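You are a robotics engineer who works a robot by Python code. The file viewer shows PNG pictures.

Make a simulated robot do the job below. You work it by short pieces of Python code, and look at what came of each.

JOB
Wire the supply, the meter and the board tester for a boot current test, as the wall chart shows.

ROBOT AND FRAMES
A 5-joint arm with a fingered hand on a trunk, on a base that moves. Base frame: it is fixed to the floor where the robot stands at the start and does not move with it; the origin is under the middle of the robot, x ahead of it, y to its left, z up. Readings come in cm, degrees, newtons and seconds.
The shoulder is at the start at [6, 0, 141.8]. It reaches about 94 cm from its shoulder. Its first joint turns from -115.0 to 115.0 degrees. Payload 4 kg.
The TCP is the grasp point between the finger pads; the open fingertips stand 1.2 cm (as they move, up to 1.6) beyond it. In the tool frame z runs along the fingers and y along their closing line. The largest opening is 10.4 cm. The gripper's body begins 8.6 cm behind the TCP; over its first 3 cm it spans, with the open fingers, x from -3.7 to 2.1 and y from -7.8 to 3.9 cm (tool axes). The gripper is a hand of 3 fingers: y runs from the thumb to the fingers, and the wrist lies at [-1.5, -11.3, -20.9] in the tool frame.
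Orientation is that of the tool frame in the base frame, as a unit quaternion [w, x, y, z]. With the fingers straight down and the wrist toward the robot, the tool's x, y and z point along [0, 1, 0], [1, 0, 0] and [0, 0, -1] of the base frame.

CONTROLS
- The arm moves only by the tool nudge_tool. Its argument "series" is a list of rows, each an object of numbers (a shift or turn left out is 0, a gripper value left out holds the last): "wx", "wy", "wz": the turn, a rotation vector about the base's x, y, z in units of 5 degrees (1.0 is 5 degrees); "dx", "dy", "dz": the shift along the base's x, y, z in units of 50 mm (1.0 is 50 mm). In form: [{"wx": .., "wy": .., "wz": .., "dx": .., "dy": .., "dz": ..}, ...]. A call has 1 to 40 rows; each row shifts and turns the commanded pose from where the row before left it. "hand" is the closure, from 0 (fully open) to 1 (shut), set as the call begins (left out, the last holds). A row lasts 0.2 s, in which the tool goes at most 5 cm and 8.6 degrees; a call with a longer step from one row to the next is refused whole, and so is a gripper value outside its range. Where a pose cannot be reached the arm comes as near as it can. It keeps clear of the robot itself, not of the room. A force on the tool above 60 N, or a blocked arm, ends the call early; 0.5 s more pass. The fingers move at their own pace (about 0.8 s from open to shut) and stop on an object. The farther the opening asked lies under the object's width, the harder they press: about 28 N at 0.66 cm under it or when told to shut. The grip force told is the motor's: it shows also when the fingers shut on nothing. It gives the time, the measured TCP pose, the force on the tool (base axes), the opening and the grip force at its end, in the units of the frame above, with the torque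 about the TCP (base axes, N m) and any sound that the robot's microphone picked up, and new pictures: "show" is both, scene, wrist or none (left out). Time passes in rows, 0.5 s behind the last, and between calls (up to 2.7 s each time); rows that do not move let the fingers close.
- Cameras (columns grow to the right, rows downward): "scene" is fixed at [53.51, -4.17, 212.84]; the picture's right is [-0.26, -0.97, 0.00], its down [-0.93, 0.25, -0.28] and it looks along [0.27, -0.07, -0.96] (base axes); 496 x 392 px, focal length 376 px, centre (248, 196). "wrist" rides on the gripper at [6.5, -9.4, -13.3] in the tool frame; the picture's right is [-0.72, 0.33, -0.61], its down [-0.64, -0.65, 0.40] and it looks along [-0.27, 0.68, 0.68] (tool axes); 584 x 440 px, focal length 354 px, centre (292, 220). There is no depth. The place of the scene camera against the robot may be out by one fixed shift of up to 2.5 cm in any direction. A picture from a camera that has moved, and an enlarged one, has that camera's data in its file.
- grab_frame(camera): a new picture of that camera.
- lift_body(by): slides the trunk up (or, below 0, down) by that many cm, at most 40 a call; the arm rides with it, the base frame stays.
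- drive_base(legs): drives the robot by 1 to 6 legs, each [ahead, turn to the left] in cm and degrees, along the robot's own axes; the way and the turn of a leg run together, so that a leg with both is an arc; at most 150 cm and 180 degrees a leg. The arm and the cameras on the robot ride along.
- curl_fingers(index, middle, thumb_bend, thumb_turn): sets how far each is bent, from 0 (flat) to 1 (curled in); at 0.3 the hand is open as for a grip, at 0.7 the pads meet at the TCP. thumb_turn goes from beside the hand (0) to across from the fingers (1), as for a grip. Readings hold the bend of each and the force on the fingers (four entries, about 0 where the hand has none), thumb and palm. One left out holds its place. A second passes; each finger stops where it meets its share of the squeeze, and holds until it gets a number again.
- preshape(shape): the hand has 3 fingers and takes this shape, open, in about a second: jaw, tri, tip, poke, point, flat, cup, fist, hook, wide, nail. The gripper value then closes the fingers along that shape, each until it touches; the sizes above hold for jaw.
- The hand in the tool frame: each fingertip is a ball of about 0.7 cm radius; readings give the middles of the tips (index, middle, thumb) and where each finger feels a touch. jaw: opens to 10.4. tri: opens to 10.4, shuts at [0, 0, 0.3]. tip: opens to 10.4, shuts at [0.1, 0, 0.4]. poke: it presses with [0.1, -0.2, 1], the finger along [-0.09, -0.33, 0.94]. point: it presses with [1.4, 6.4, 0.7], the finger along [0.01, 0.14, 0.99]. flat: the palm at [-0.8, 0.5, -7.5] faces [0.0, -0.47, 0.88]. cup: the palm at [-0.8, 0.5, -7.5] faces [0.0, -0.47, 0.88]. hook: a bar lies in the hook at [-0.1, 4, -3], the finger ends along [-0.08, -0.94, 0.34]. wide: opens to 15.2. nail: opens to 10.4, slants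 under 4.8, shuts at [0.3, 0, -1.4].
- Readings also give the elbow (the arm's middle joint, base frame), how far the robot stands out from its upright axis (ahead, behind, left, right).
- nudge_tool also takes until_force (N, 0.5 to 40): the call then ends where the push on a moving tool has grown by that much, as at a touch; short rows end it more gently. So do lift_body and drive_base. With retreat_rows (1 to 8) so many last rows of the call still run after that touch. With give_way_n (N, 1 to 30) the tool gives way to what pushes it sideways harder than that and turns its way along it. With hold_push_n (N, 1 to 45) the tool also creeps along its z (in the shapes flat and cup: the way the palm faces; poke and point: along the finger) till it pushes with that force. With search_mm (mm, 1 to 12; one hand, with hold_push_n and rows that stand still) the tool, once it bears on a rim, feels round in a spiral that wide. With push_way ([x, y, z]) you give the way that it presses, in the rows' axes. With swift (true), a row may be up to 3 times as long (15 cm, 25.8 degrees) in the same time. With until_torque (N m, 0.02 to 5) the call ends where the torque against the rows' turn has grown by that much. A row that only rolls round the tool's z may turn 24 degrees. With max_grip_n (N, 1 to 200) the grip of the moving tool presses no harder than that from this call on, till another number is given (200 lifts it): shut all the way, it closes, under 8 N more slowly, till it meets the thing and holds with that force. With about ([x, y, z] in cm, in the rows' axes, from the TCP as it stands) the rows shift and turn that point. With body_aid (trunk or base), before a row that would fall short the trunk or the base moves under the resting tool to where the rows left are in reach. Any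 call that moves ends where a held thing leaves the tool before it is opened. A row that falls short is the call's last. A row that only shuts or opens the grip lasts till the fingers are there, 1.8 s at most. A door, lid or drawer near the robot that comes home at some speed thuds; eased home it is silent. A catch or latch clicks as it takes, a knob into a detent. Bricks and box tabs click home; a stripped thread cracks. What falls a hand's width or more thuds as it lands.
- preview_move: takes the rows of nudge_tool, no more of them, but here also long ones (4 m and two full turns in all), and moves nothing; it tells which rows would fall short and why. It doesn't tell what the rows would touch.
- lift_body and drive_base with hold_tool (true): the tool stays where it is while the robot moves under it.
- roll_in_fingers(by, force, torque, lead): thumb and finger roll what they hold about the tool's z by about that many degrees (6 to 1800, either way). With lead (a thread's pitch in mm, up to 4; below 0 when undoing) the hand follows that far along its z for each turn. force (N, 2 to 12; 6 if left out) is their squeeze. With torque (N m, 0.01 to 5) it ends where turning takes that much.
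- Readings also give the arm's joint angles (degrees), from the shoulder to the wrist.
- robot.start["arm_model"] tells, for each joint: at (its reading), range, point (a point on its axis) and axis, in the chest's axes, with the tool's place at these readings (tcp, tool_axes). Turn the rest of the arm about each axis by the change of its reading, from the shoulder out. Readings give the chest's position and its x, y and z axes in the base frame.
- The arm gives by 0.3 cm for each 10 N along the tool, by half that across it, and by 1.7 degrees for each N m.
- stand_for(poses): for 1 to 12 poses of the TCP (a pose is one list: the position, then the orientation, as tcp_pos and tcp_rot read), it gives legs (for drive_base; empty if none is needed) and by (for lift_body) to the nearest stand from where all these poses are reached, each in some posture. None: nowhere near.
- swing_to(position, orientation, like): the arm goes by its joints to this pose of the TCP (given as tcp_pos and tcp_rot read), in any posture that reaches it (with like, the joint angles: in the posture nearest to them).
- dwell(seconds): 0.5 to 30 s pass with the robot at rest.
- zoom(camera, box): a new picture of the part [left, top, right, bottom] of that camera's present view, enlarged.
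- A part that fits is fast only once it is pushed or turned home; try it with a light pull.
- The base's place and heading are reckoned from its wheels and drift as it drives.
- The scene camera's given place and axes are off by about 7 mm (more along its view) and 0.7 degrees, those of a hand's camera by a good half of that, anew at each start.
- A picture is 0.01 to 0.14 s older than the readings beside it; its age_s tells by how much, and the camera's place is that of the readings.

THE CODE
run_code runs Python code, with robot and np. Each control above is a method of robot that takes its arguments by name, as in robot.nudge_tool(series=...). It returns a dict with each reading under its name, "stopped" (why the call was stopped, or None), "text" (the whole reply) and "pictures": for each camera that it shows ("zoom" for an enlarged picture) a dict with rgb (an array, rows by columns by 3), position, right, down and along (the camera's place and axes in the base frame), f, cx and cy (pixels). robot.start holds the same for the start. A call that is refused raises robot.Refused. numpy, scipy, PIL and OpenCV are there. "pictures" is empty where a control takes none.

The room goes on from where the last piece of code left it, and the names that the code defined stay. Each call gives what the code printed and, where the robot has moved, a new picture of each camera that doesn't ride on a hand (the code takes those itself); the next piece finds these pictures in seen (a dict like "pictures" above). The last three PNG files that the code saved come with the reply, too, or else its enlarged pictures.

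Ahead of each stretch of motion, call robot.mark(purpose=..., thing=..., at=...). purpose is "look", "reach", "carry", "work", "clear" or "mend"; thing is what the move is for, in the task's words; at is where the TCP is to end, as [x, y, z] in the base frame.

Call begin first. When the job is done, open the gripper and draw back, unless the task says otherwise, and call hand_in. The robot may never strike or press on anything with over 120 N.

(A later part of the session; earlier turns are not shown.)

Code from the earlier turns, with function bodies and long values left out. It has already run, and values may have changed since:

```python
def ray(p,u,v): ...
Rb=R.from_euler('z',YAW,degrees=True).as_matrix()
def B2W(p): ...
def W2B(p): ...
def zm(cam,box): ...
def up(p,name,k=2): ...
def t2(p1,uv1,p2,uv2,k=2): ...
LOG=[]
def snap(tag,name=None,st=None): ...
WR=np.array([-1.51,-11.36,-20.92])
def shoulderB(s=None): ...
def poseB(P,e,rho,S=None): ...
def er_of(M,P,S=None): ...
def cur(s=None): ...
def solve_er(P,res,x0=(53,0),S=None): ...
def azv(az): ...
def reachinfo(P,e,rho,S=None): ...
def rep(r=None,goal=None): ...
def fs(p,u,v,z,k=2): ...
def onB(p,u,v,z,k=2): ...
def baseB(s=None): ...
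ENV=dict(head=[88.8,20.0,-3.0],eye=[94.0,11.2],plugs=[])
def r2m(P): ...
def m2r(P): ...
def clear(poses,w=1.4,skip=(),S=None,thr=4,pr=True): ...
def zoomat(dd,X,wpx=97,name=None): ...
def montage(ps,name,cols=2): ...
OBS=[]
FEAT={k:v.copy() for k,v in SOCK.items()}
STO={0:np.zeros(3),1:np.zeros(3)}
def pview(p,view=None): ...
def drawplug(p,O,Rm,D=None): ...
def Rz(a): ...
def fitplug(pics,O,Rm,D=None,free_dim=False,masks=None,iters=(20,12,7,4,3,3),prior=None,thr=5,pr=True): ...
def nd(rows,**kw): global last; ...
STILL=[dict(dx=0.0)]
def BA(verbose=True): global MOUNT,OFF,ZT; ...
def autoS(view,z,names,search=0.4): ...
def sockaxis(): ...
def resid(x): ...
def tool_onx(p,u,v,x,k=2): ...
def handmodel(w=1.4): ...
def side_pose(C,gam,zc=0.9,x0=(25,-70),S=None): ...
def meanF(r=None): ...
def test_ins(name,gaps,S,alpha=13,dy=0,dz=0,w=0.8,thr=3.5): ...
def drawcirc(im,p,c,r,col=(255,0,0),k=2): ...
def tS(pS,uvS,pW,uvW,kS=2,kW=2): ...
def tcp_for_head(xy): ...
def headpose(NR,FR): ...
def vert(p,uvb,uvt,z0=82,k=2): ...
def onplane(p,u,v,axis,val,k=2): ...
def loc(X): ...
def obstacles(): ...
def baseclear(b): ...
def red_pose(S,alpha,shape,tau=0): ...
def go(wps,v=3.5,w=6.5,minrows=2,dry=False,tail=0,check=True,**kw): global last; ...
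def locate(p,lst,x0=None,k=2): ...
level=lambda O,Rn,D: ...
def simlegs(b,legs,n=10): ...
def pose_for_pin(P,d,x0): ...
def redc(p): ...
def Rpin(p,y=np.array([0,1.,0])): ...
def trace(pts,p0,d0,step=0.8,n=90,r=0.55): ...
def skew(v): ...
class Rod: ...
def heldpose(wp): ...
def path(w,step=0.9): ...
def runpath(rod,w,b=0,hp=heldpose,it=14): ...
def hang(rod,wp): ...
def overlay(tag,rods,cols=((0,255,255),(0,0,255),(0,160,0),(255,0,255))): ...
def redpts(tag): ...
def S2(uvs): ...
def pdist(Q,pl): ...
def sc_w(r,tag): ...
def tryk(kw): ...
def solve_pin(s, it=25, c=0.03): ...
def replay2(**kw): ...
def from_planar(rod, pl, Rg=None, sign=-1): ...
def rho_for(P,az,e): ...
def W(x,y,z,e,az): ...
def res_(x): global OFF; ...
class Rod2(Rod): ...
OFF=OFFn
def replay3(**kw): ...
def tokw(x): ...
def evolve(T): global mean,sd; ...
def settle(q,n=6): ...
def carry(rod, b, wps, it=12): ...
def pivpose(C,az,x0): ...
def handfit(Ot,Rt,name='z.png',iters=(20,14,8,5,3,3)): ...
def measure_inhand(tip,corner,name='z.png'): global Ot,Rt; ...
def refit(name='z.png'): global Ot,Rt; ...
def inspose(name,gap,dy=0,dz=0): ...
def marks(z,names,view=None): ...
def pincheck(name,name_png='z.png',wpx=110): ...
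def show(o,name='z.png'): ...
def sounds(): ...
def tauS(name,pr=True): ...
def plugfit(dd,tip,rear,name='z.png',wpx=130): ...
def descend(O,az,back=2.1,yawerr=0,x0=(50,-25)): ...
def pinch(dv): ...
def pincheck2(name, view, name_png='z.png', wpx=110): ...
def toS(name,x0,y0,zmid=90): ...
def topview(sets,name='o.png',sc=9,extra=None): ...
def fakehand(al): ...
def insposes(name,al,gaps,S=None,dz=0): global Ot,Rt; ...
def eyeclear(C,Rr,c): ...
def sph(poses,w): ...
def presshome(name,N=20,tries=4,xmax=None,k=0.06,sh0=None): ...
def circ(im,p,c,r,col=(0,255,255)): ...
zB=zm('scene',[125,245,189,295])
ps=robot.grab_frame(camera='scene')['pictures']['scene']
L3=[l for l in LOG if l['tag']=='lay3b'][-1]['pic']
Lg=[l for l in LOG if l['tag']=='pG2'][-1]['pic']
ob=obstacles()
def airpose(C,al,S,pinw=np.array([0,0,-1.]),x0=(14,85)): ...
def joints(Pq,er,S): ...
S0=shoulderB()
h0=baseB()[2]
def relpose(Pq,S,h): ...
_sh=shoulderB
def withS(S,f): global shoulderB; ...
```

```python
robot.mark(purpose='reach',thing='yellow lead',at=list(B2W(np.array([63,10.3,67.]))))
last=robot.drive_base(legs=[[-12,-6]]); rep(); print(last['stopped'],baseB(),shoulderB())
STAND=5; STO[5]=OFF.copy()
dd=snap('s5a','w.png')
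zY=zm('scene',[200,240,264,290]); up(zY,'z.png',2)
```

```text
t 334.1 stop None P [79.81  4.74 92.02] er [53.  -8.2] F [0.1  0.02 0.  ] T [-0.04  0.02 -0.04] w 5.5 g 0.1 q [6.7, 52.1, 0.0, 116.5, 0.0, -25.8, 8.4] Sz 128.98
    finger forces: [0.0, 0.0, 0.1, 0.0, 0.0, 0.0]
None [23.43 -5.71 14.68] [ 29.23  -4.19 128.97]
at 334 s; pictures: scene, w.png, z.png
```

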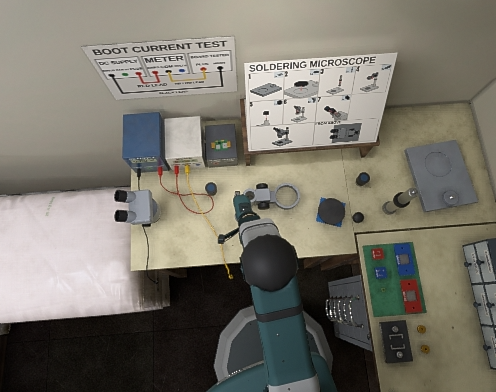

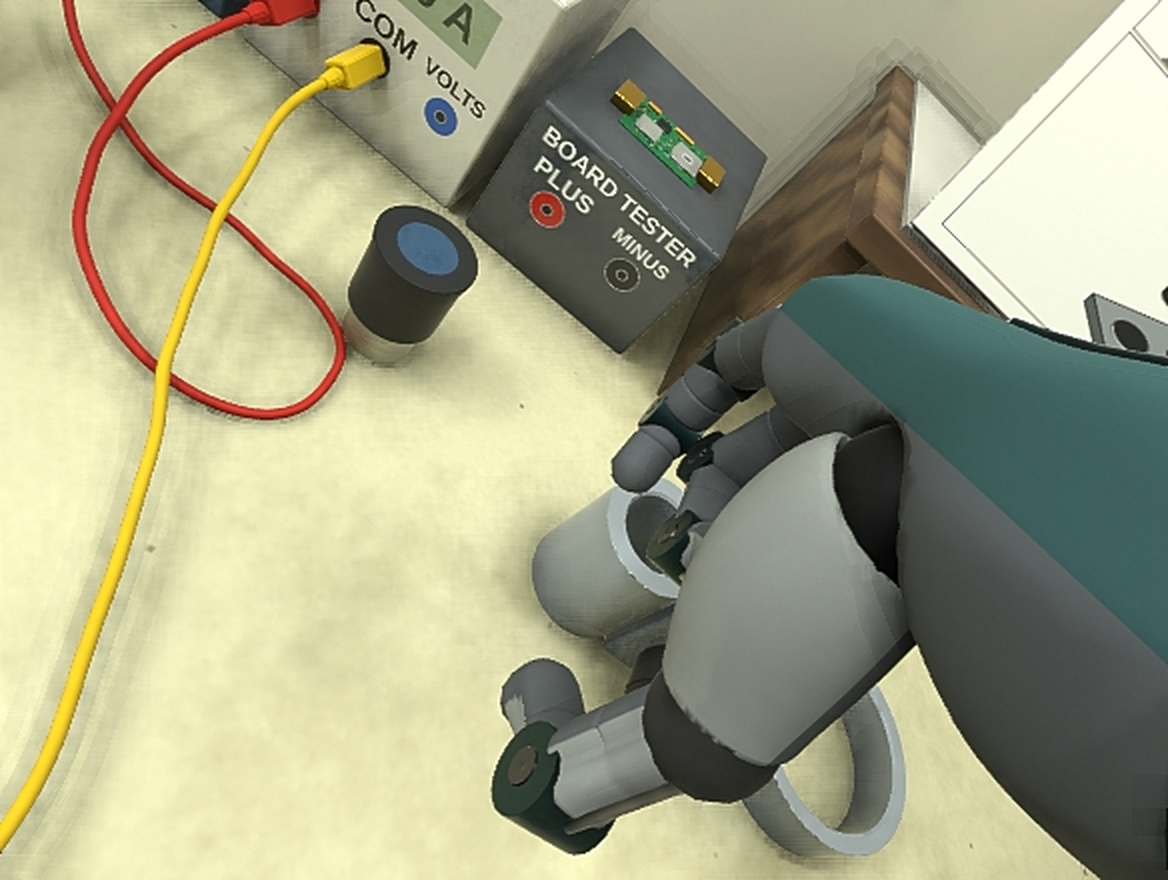

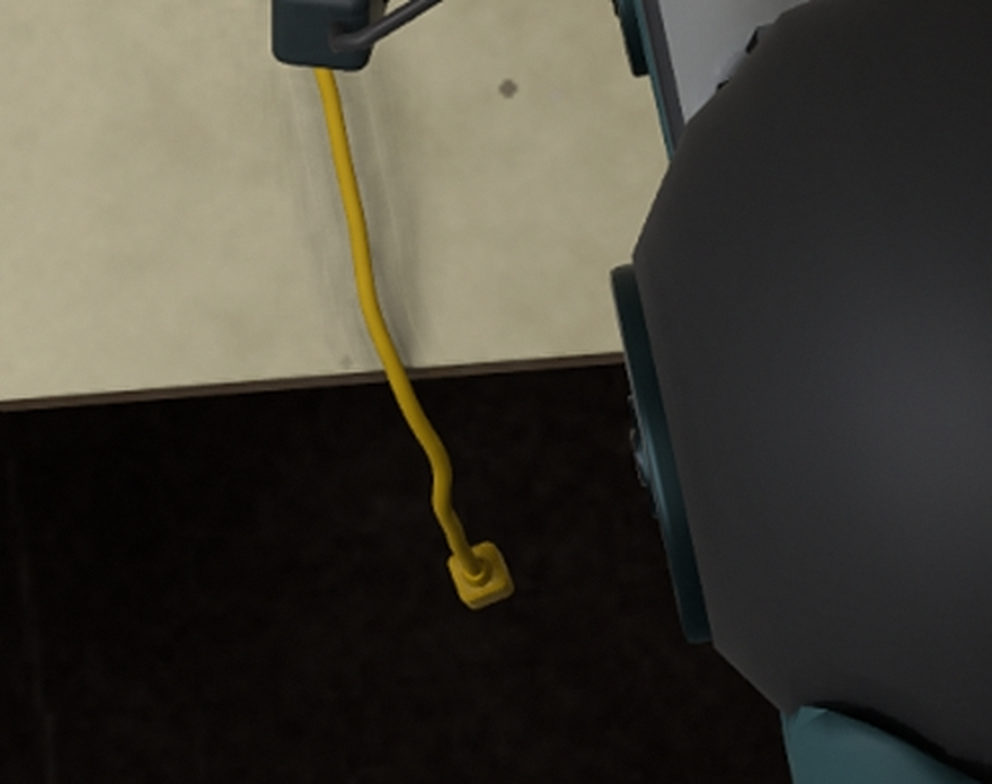

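```python
import inspect
print(STAND, OFF, [o[0] for o in OBS if o[1]==5])
dd=snap('s5a','w.png')
z1=zoomat(dd,(m2r(FEAT['TP'])+m2r(FEAT['TM'])+m2r(FEAT['VOLTS']))/3,wpx=200)
autoS('s5a',z1,['TP','TM','VOLTS'],search=0.6)
show(marks(z1,['TP','TM','VOLTS']),'z.png')
sc=robot.grab_frame(camera='scene')['pictures']['scene']; up(sc,'s.png')
```

```text
5 [-0.65 -0.28  0.16] []
s5a TP [319.66 240.11] 634 [-0.24 -0.04]
s5a TM [429.14 335.6 ] 656 [-0.29 -0.03]
s5a VOLTS [164.24 104.78] 539 [-0.21 -0.02]
at 334 s; pictures: w.png, z.png, s.png
```

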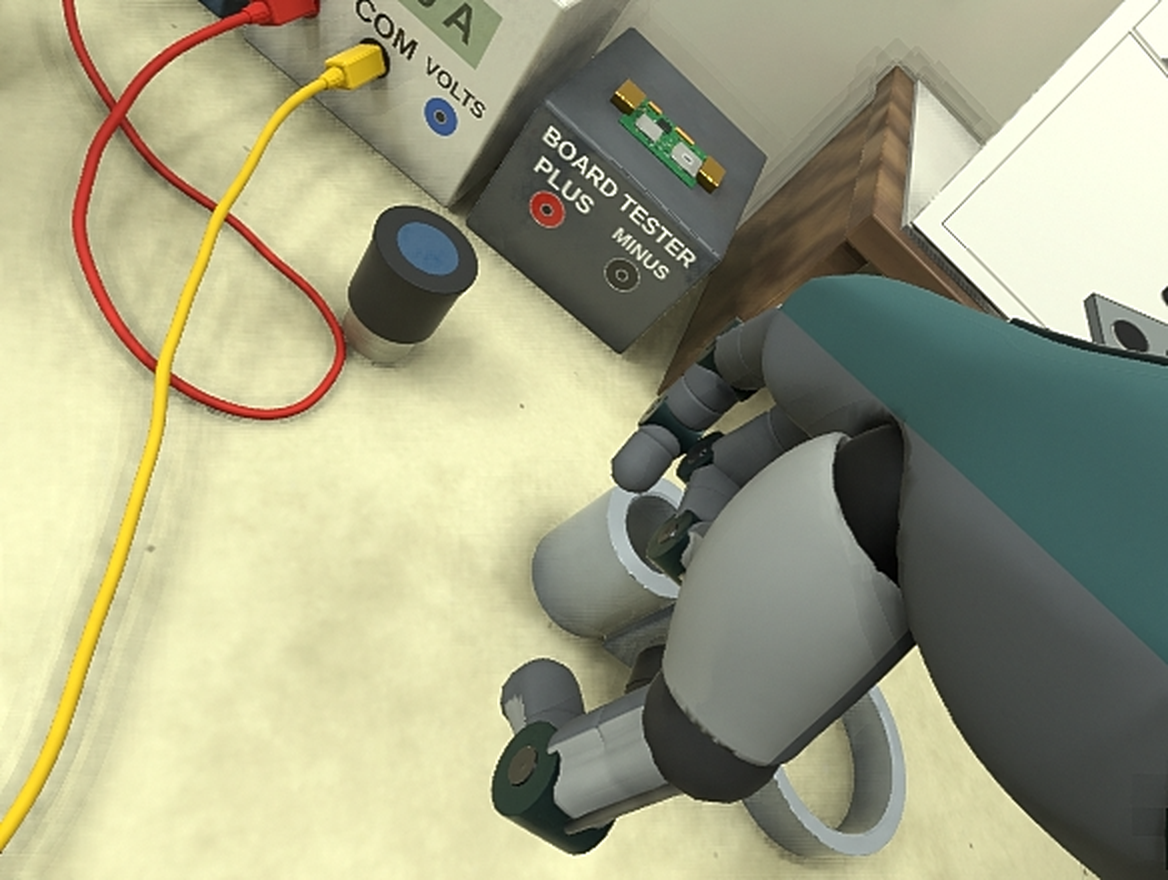

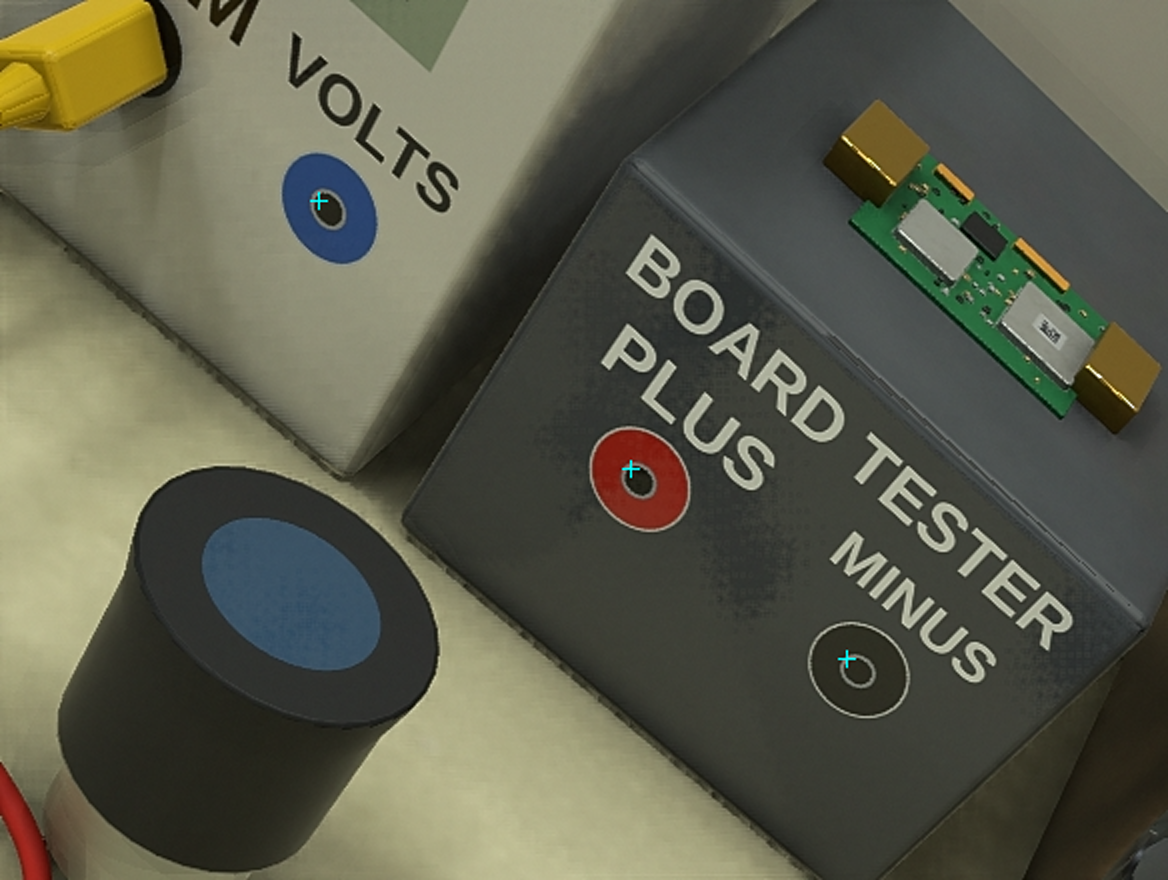

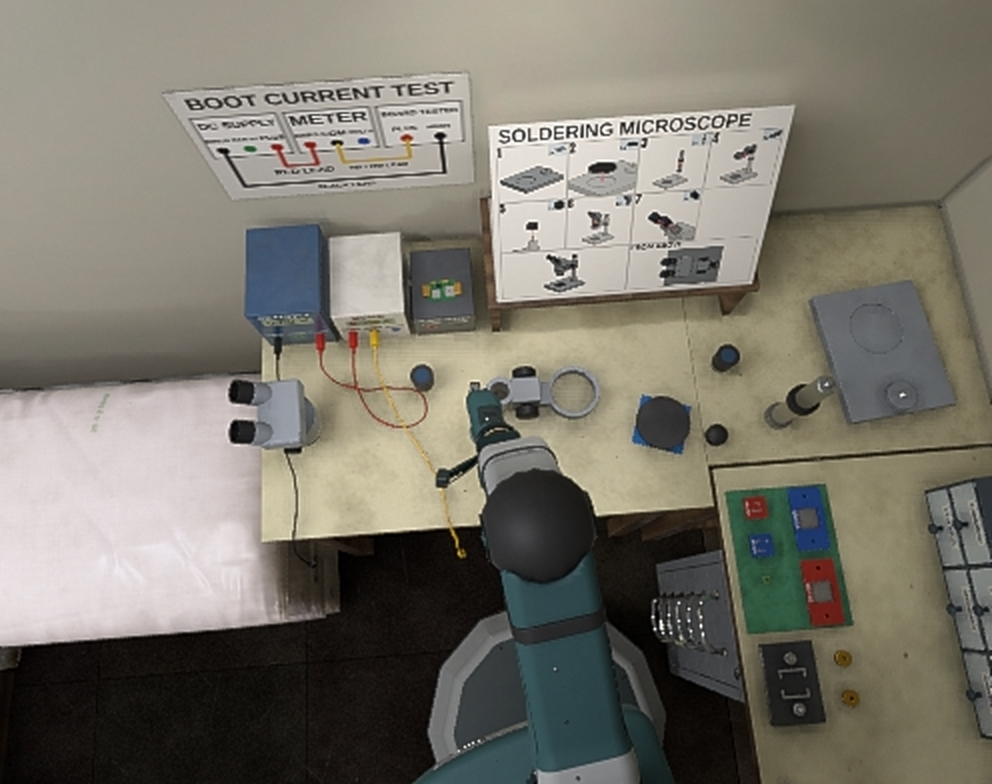

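```python
BA()
ax=sockaxis(); lat=np.cross([0,0,1],ax); AXW=list(Rb@ax)
print(ax, shoulderB(), baseB())
zY=zm('scene',[205,250,255,290]); up(zY,'z.png')
for z in (64,67,70,73): 
    u,v=(230.5-205)*zY['rgb'].shape[1]/50,(276.5-250)*zY['rgb'].shape[0]/40
    print(z,fs(zY,u,v,z,k=1))
print(zY['rgb'].shape)
```

```text
rms 0.3 bad []
mount [ 0.27 -0.31 -0.35  0.36  0.14  0.19] sd [0.04 0.04 0.04 0.06 0.06 0.08]
stand [-0.82 -0.51  0.02]
{'AMPS': [99.73, 25.92, 86.15], 'COM': [99.75, 22.13, 86.15], 'EARTH': [99.72, 35.52, 86.15], 'MINUS': [99.71, 39.32, 86.15], 'PLUS': [99.74, 31.72, 86.15], 'TM': [99.81, 7.12, 86.15], 'TP': [99.81, 11.93, 86.15], 'VOLTS': [99.77, 18.33, 86.15]} table z 81.98
max view noise [0.05 0.08 0.04 0.11 0.15 0.11]
[1. 0. 0.] [ 29.23  -4.19 128.97] [23.43 -5.71 14.68]
64 [62.4  10.57 64.  ]
67 [62.19 10.46 67.  ]
70 [61.98 10.35 70.  ]
73 [61.77 10.23 73.  ]
(392, 496, 3)
at 334 s; pictures: z.png
```

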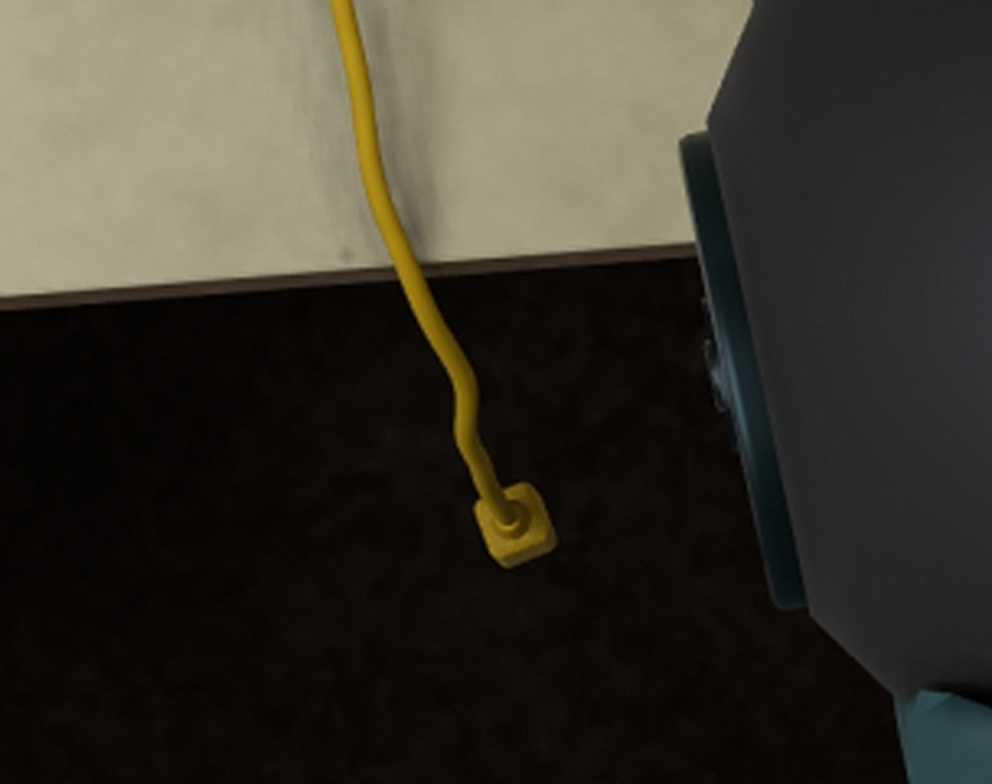

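```python
S=shoulderB()
for z in (66,69,72): print(z,m2r(fs(zY,515,526,z)))
for (u,v) in [(410,275),(465,390),(465,440)]: print([m2r(fs(zY,u,v,z)).round(1) for z in (82.2,78,74)])
C=np.array([61.4,10.2,67.5])
Pq,er,Mq=airpose(C,21,S); print(Pq,er,'\n',Mq.round(2)); print(joints(Pq,er,S), reachinfo(Pq,*er))
print('az tool z',np.degrees(np.arctan2(Mq[1,2],Mq[0,2])),'az tool y',np.degrees(np.arctan2(Mq[1,1],Mq[0,1])))
# plug face azimuth from the scene zoom
c=[m2r(fs(zY,u,v,69)) for u,v in [(472,500),(532,481),(559,543),(503,571)]]
for i in range(4):
    d=c[(i+1)%4]-c[i]; print(np.degrees(np.arctan2(d[1],d[0])).round(0),np.linalg.norm(d).round(2))
for w in (5.5,3.4): clear([(Pq,Mq)],w,thr=8)
```

```text
66 [61.3   9.81 66.  ]
69 [61.09  9.7  69.  ]
72 [60.89  9.59 72.  ]
[array([64.6, 10.8, 82.2]), array([65., 11., 78.]), array([65.4, 11.2, 74. ])]
[array([62.6,  9.9, 82.2]), array([62.9, 10.1, 78. ]), array([63.3, 10.3, 74. ])]
[array([61.7, 10. , 82.2]), array([62. , 10.2, 78. ]), array([62.4, 10.3, 74. ])]
[62.76 10.14 67.25] (np.float64(16.631362314737487), np.float64(76.99137805086279)) 
 [[-0.35  0.19  0.92]
 [ 0.07  0.98 -0.18]
 [-0.93 -0.   -0.36]]
r 14.4 D 54.7 q2 119 fore -112 q6 -95 {'psi': np.float64(28.0), 'wrist': array([42. ,  2.6, 76.2]), 'dist': np.float64(54.7), 'cam': array([46.5,  3.7, 65.9])}
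az tool z -10.914229342867994 az tool y 79.08577301573106
-77.0 1.19
-160.0 1.27
112.0 1.18
20.0 1.45
clear {'table': (4.4, 'index', 0)} n 1
clear {'table': (4.4, 'middle', 0)} n 1
at 334 s; pictures: none, as the robot has not moved
```

```python
C=np.array([61.2,9.75,67.5])
Pq,er,Mq=airpose(C,21,S); print(Pq,er)
W1=[(68,6.5,90,38,35),(61.5,9.3,83,24,66),(60.6,10.0,77,19,75)]
ps=go(W1,dry=True); clear(ps,5.5,thr=6)
for p in ps[::2]: print(p[0].round(1),np.round(er_of(p[1],p[0]),0),joints(p[0],er_of(p[1],p[0]),S))
for back in (1.5,2.5):
    Pp=Pq-Mq[:,2]*back
    ps2=go(W1+[(*Pp,*er)],dry=True); print(Pp,joints(Pp,er,S))
# clearance of hand to the yellow cable
cab=np.array([[72,12.9,82.2],[68,11.9,82.3],[64.8,10.9,82.1],[62.7,10.0,80],[62,10.2,76],[61.2,9.75,70],[61.2,9.75,64]])
cabd=np.concatenate([np.linspace(cab[i],cab[i+1],8) for i in range(len(cab)-1)])
H,N=handmodel(5.5)
for P,M in ps2:
    X=P+H[:,:3]@M.T; d=np.linalg.norm(X[:,None]-cabd[None],axis=2).min(1)-H[:,3]; print(P.round(1),d.min().round(1),N[d.argmin()])
```

```text
[62.56  9.68 67.25] (np.float64(16.63136235820591), np.float64(76.9913780878141))
19 every row is in reach
clear {'table': (1.7, 'index', 15), 'holder': (4.8, 'index', 0)} n 19
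[79.3  4.8 92. ] [52. -6.] r 39.1 D 42.3 q2 52 fore -74 q6 -21
[76.6  5.  91.9] [50.  2.] r 35.8 D 39.5 q2 52 fore -79 q6 -29
[73.7  5.4 91.5] [46. 13.] r 31.9 D 36.6 q2 53 fore -86 q6 -39
[71.   5.8 90.9] [43. 23.] r 28.3 D 34.2 q2 55 fore -93 q6 -50
[68.6  6.4 90.2] [39. 33.] r 24.8 D 32.5 q2 60 fore -100 q6 -61
[66.2  7.  89.1] [35. 42.] r 21.4 D 31.7 q2 66 fore -108 q6 -73
[64.1  7.9 87.3] [31. 52.] r 18.3 D 32.4 q2 74 fore -115 q6 -85
[62.2  8.9 84.7] [26. 61.] r 15.6 D 34.8 q2 85 fore -121 q6 -95
[61.   9.7 80.3] [21. 71.] r 13.5 D 40.1 q2 97 fore -123 q6 -102
[60.6 10.  77. ] [19. 75.] r 12.8 D 44.0 q2 104 fore -122 q6 -103
21 every row is in reach
[61.19  9.96 67.79] r 12.9 D 53.8 q2 119 fore -115 q6 -98
21 every row is in reach
[60.28 10.14 68.15] r 12.1 D 53.3 q2 119 fore -116 q6 -99
[79.2  4.8 92. ] 12.4 thumb
[78.1  4.8 92. ] 12.1 thumb
[76.5  5.  91.9] 11.8 thumb
[75.   5.2 91.7] 11.4 thumb
[73.5  5.4 91.4] 11.0 thumb
[72.1  5.6 91.2] 10.2 index
[70.7  5.9 90.8] 9.4 index
[69.4  6.2 90.5] 8.6 index
[68.2  6.5 90.1] 7.9 index
[67.   6.8 89.6] 7.1 index
[65.8  7.2 88.8] 6.1 index
[64.6  7.7 87.9] 5.0 index
[63.6  8.2 86.8] 3.8 index
[62.6  8.7 85.4] 2.6 index
[61.8  9.1 83.7] 2.0 index
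[61.2  9.5 81.6] 2.1 index
[60.7  9.9 78.4] 2.5 index
[60.5 10.1 75. ] 2.6 index
[60.3 10.1 71.6] 2.7 thumb
[60.3 10.1 69.3] 2.5 thumb
[60.3 10.1 68.1] 2.5 thumb
at 334 s; pictures: scene
```

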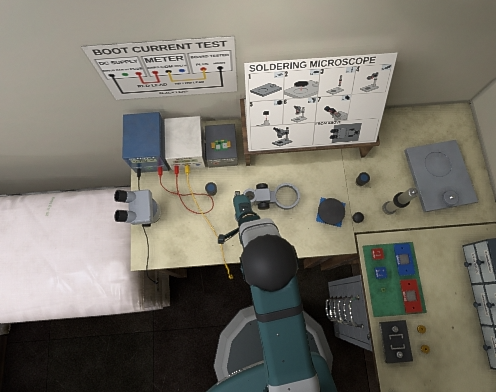

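```python
robot.mark(purpose='reach',thing='free plug of the yellow lead',at=list(B2W(Pq)))
W1=[(67.5,6.5,90.5,38,35),(61.2,9.2,84.5,24,64),(60.4,10.0,76,18.5,75.5)]
ps=go(W1,dry=True); clear(ps,5.5,thr=6)
go(W1,tail=1,until_force=None) if False else go(W1,tail=1)
dA=snap('ya1','w.png')
zA=zoomat(dA,np.array([61.2,9.75,67.5]),wpx=200,name='z.png')
```

```text
19 every row is in reach
clear {'table': (2.3, 'index', 15), 'holder': (4.8, 'index', 0)} n 19
t 338.3 stop None P [60.3   9.91 75.98] er [18.4 75.3] F [ 0.51 -0.01 -0.1 ] T [ 0.01 -0.02  0.  ] w 5.5 g 0.1 q [-14.9, 106.4, 0.0, 111.7, 0.0, -109.7, -75.4] Sz 129.03
   err [-0.1  -0.09 -0.02] [ 0.11 -0.06  0.02]
    finger forces: [0.1, 0.0, 0.1, 0.0, 0.0, 0.0] | joints allow a turn about the tool's z of: [0.0, 0.0]
at 338 s; pictures: scene, w.png, z.png
```

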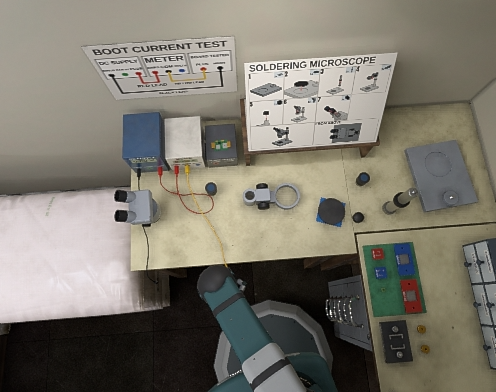

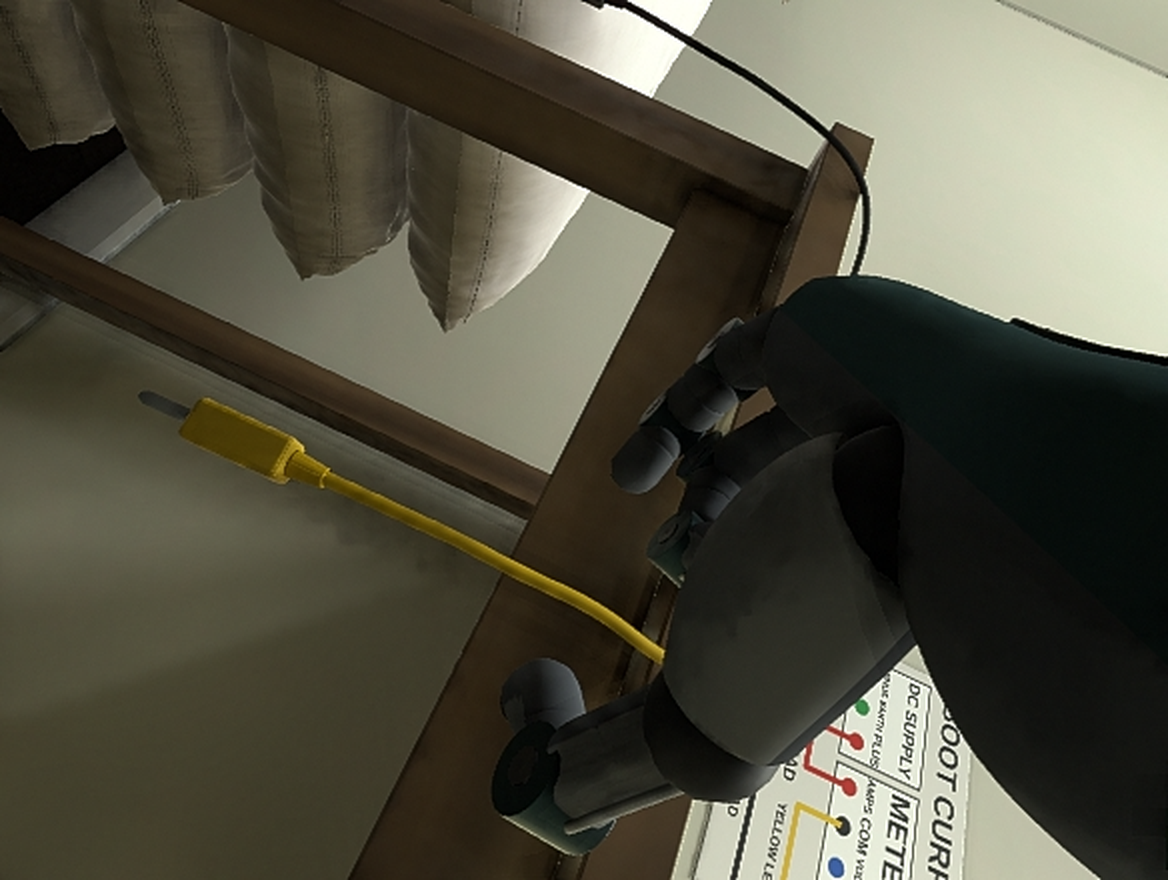

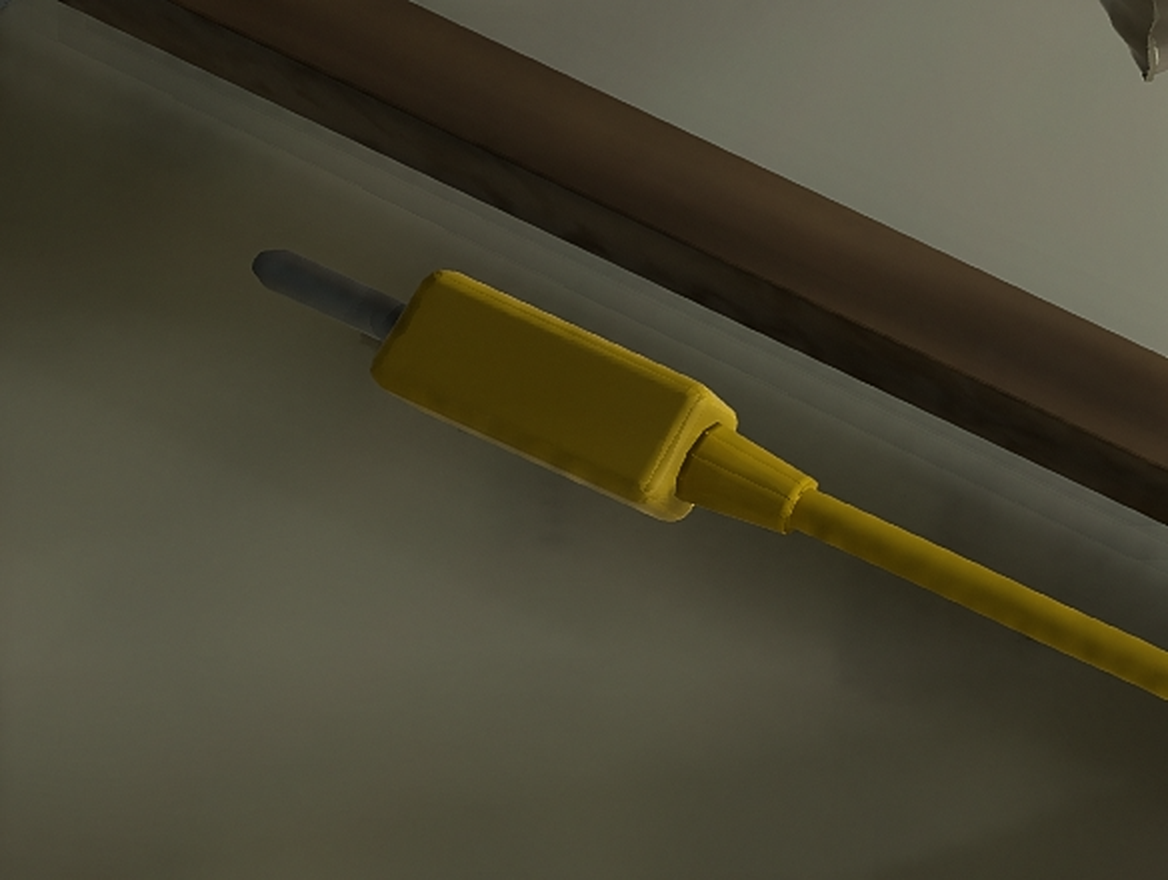

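```python
pA=pview(zA)
# initial: ray through front-face centre, nearest to the vertical line of the scene fix
def on_vert(p,u,v,xy,k=2):
    o,d=ray(p,u/k,v/k); o=W2B(o); d=W2B(d)
    t=((np.array(xy)-o[:2])@d[:2])/(d[:2]@d[:2]); X=o+t*d; return X
O0=on_vert(pA,412,328,(61.3,9.8)); Tp=on_vert(pA,256,262,(61.3,9.8)); Rr=on_vert(pA,690,458,(61.3,9.8)); print(O0,Tp,Rr)
Rm0=Rpin(np.array([0,0,-1.]),azv(110))
sr=np.array([m2r(fs(zY,515,526,z)) for z in (60,75)])
def prY(O,Rn,D):
    rear=O-Rn[:,0]*2.8; f=(rear[2]-60)/15; q=sr[0]+(sr[1]-sr[0])*f
    return np.r_[(rear-q)[:2]/0.35]
OY,RY,_=fitplug([pA],O0,Rm0,prior=prY,thr=3)
print(OY,'\n',RY.round(2),'az y',np.degrees(np.arctan2(RY[1,1],RY[0,1])), 'rear',OY-RY[:,0]*2.8,prY(OY,RY,None))
show(drawplug(pA,OY,RY),'z.png')
```

```text
[61.27  9.87 65.18] [61.3   9.81 63.64] [61.27  9.89 67.99]
fit n 156 med 0.26 inl 1.0 sd [0.09 0.04 0.05 0.74 0.94 0.13]
[61.78 10.06 64.88] 
 [[ 0.04 -0.3   0.95]
 [-0.01  0.95  0.3 ]
 [-1.   -0.02  0.04]] az y 107.48197949675185 rear [61.66 10.09 67.67] [1.37 0.98]
at 338 s; pictures: z.png
```

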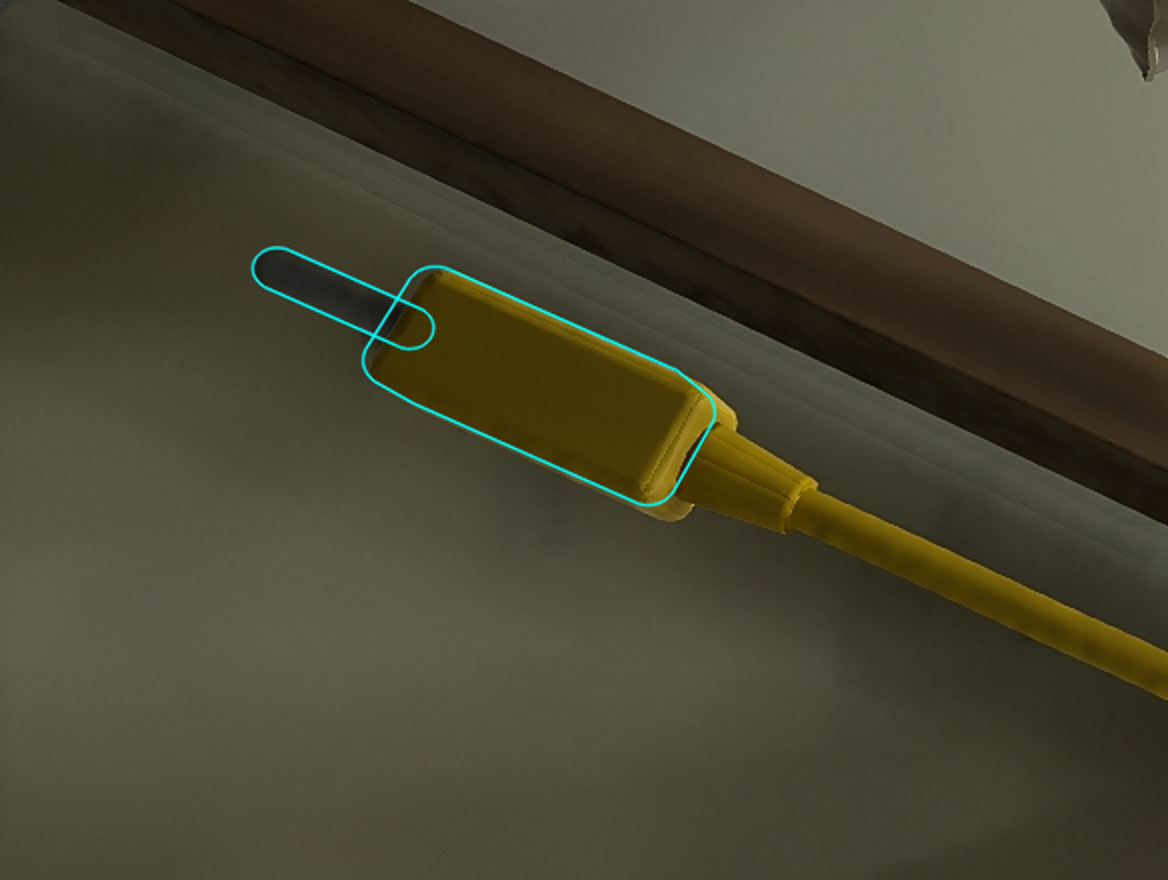

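```python
C=np.array([61.3,9.87,65.15+2.1])
Pq,er,Mq=airpose(C,21,S); Pp=Pq-Mq[:,2]*1.1; print(Pq,er,Pp)
go([(*Pp,*er)],v=2.0,tail=1,hand=0.66)
dB=snap('ya2','w.png')
zB=zoomat(dB,C-[0,0,1],wpx=170,name='z.png'); print(last['fingertips'])
```

```text
[62.66  9.8  67.  ] (np.float64(16.6313623374184), np.float64(76.9913780723805)) [61.66 10.   67.39]
t 340.2 stop None P [61.58 10.11 67.6 ] er [16.8 76.8] F [ 0.25 -0.26  0.2 ] T [ 0.01 -0.01  0.  ] w 3.59 g 0.0 q [-14.2, 119.3, 0.0, 90.2, 0.0, -102.7, -77.0] Sz 129.03
   err [-0.07  0.11  0.21] [-0.09  0.13 -0.06]
    finger forces: [0.0, 0.0, 0.0, 0.1, 0.0, 0.0] | joints allow a turn about the tool's z of: [0.0, 0.0]
[[0.23, 2.5, -1.43], [-0.91, -0.33, -4.76], [0.13, -2.67, -1.54]]
at 340 s; pictures: scene, w.png, z.png
```

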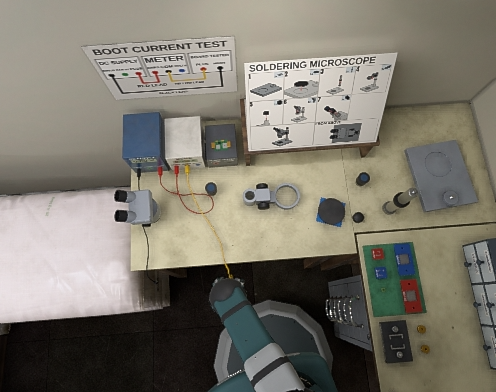

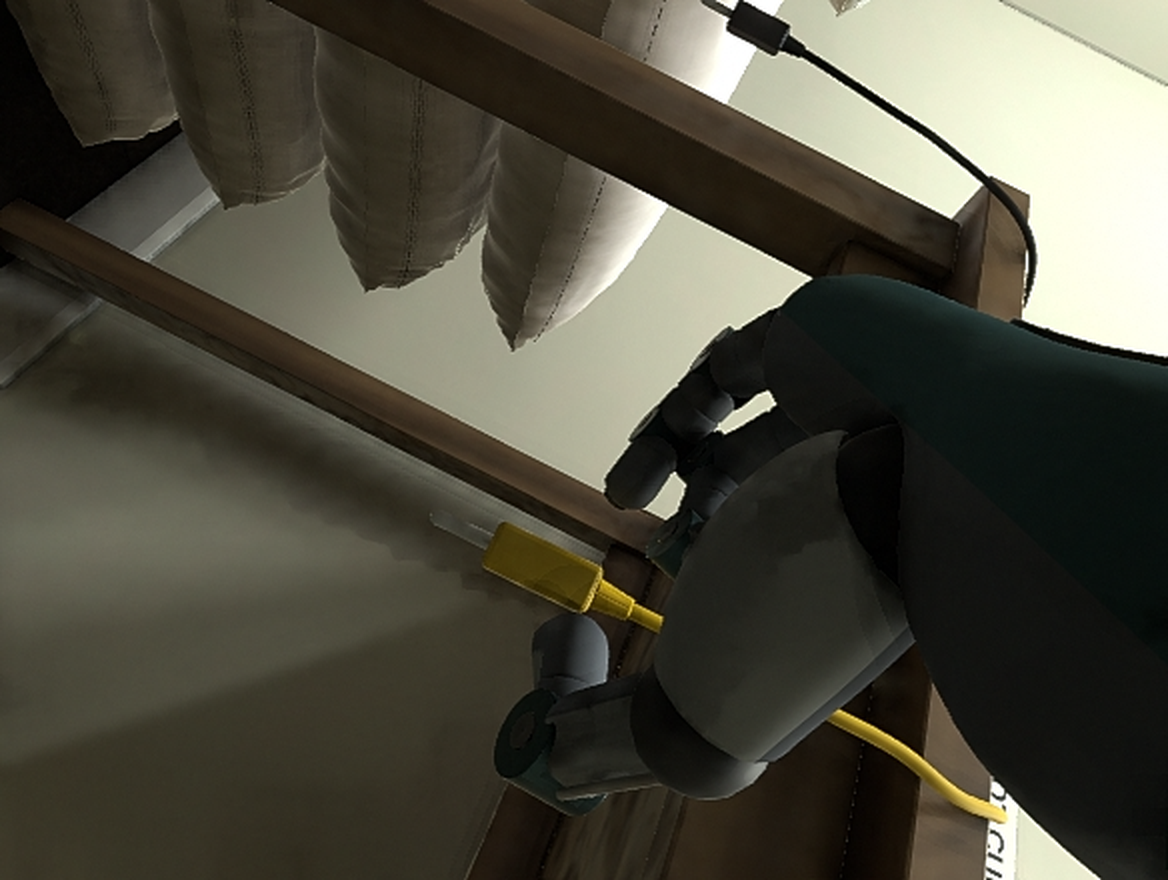

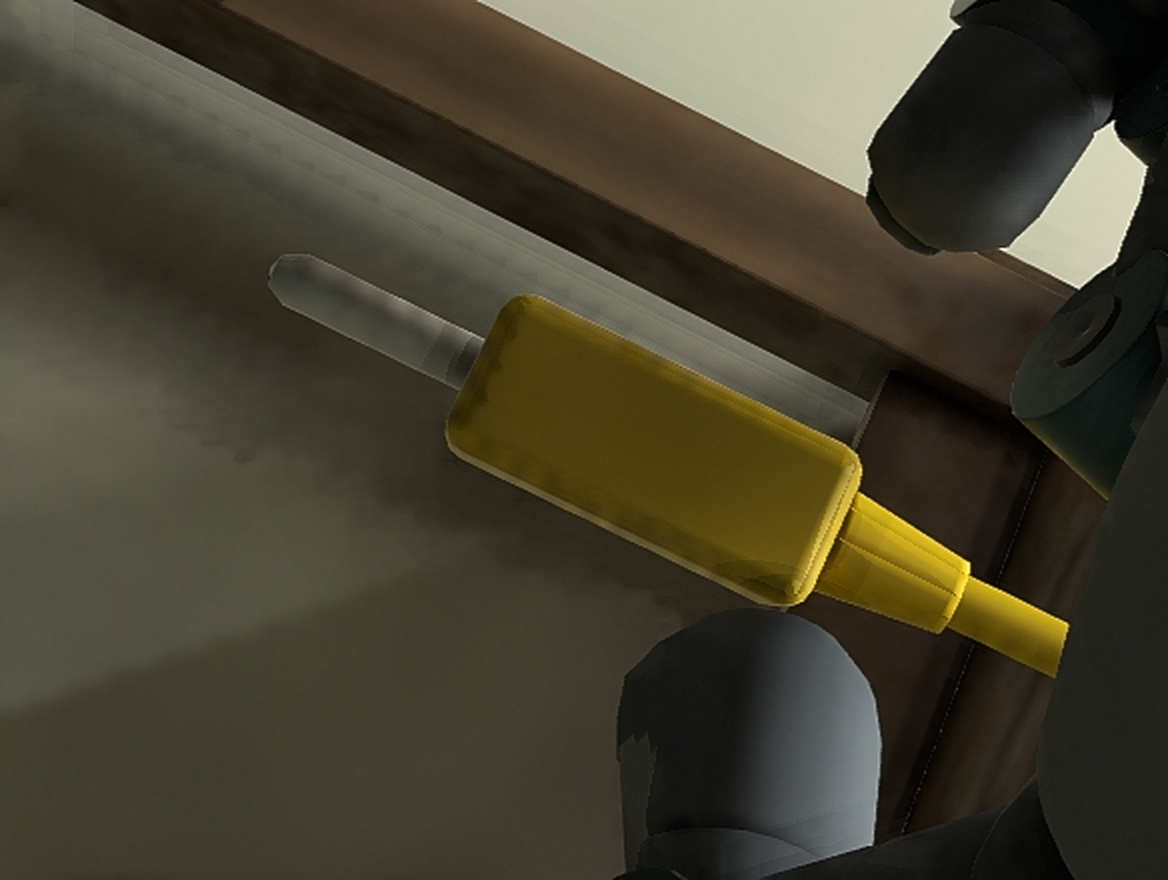

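```python
pB2=pview(zB)
print(t2(pA,(256,262),pB2,(270,275)), t2(pA,(806,508),pB2,(957,597)))
OY,RY,_=fitplug([pA,pB2],np.array([61.4,9.9,65.15]),Rpin(np.array([0.03,0,-1.]),azv(108)),thr=3,iters=(12,8,5,3,3))
print(OY,'\n',RY.round(2),'az y',np.degrees(np.arctan2(RY[1,1],RY[0,1])), 'rear',OY-RY[:,0]*2.8)
montage([drawplug(pA,OY,RY),drawplug(pB2,OY,RY)],'z.png')
# black plug seen in the corner of this view
zK=zm('wrist',[330,0,450,90]); up(zK,'k.png'); dB['zooms'].append(zK)
```

```text
(array([61.5 ,  9.85, 63.52]), [0.03, 0.03]) (array([61.56, 10.03, 69.03]), [0.01, 0.01])
fit n 340 med 0.53 inl 0.93 sd [0.01 0.   0.   0.29 0.63 0.1 ]
[61.39  9.87 65.18] 
 [[-0.03 -0.25  0.97]
 [-0.03  0.97  0.24]
 [-1.   -0.02 -0.03]] az y 104.22048130580754 rear [61.47  9.95 67.98]
at 340 s; pictures: z.png, k.png
```

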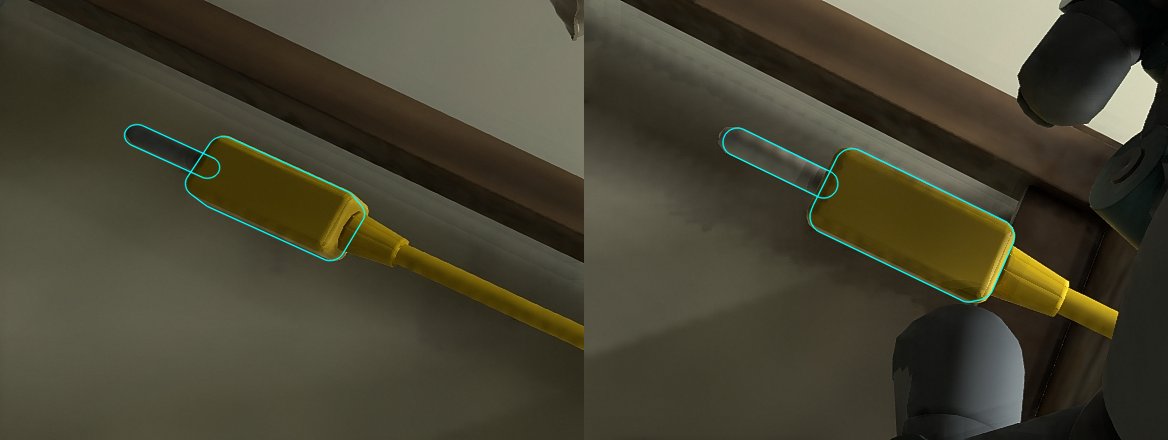

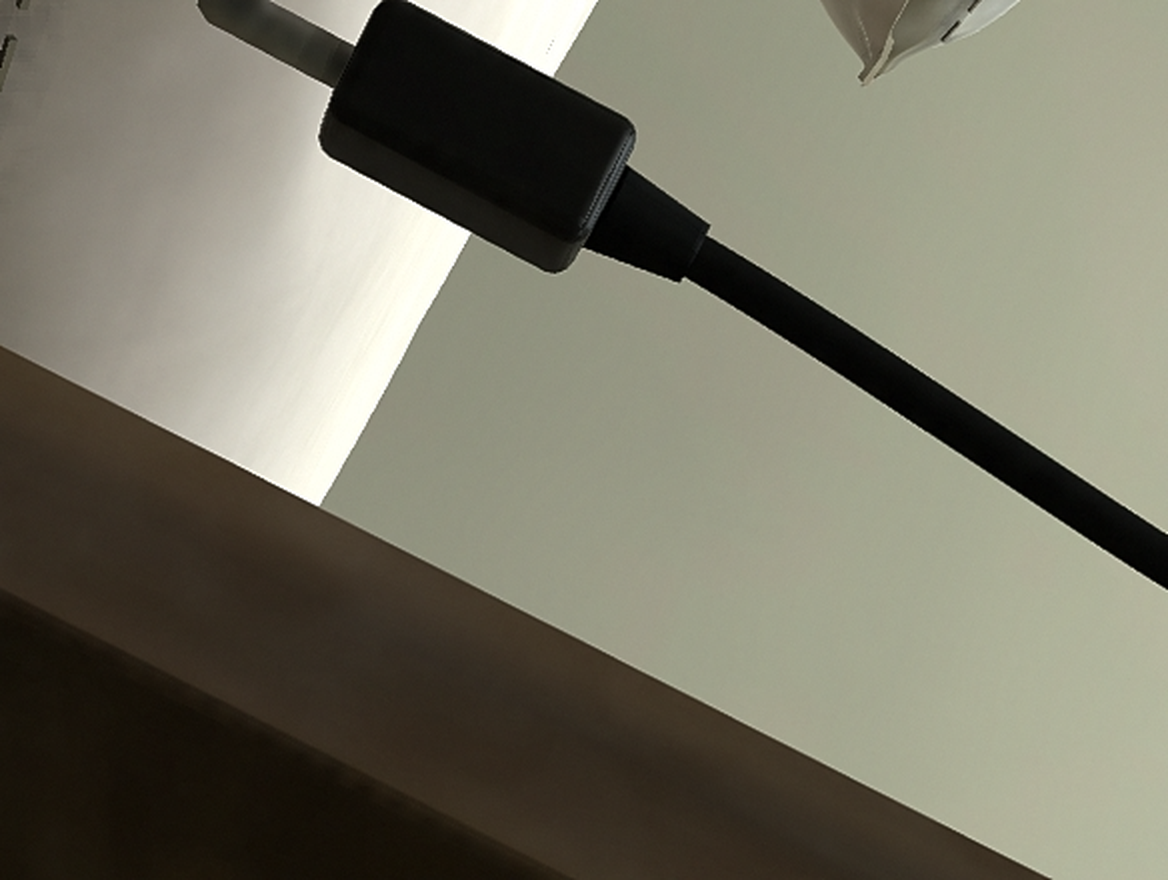

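```python
C=OY-RY[:,0]*2.05
pt=np.array([np.cos(np.radians(20)),0,np.sin(np.radians(20))])
Pq,er,Mq=airpose(C,20,S,pinw=RY[:,0]); Pq=C-Mq@np.array([0.22,-0.15,-1.42]); print(Pq,er)
go([(*Pq,*er)],v=0.5,tail=2)
P,M=cur(); print('grip point in tool',M.T@(C-P))
```

```text
[62.85  9.8  66.91] (np.float64(18.02483515021457), np.float64(78.41782102834506))
t 342.3 stop None P [62.89  9.86 66.82] er [18.  78.5] F [ 0.39 -0.44 -0.5 ] T [-0.02  0.02  0.02] w 3.59 g 0.1 q [-13.0, 118.9, 0.0, 88.6, 0.0, -99.5, -78.6] Sz 129.03
   err [ 0.04  0.06 -0.09] [-0.17 -0.11 -0.02]
    mean force: [0.2, -0.01, -0.07] | finger forces: [0.0, 0.0, 0.0, 0.0, 0.0, 0.0] | joints allow a turn about the tool's z of: [0.0, 0.0]
grip point in tool [ 0.14 -0.21 -1.48]
at 342 s; pictures: scene
```

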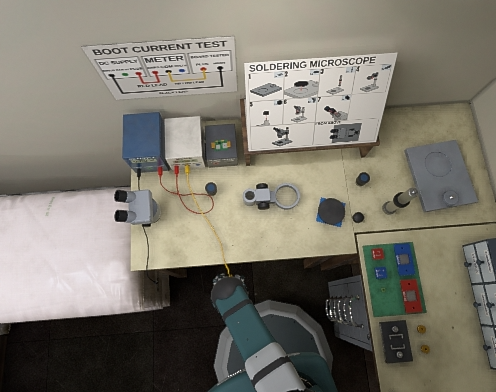

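```python
nd(STILL*4,hand=1,max_grip_n=5); print(last['fingertips'])
zg=zm('wrist',[215,215,360,350]); up(zg,'z.png')
```

```text
t 344.6 stop None P [62.88  9.86 66.82] er [18.  78.5] F [-0.07  0.39  0.8 ] T [-0.02 -0.01 -0.01] w 0.68 g 5.1 q [-13.0, 118.9, 0.0, 88.6, 0.0, -99.5, -78.6] Sz 129.03
    mean force: [-0.12, -0.14, 0.0] | finger forces: [5.1, 0.0, 0.0, 0.1, 5.0, 0.0] | touch: [[0.3, 0.41, -1.26], -, [0.27, -0.77, -1.64]] | joints allow a turn about the tool's z of: [0.0, 0.0]
[[0.36, 0.87, -1.31], [-0.77, -0.27, -5.46], [0.31, -1.26, -1.68]]
at 345 s; pictures: scene, z.png
```

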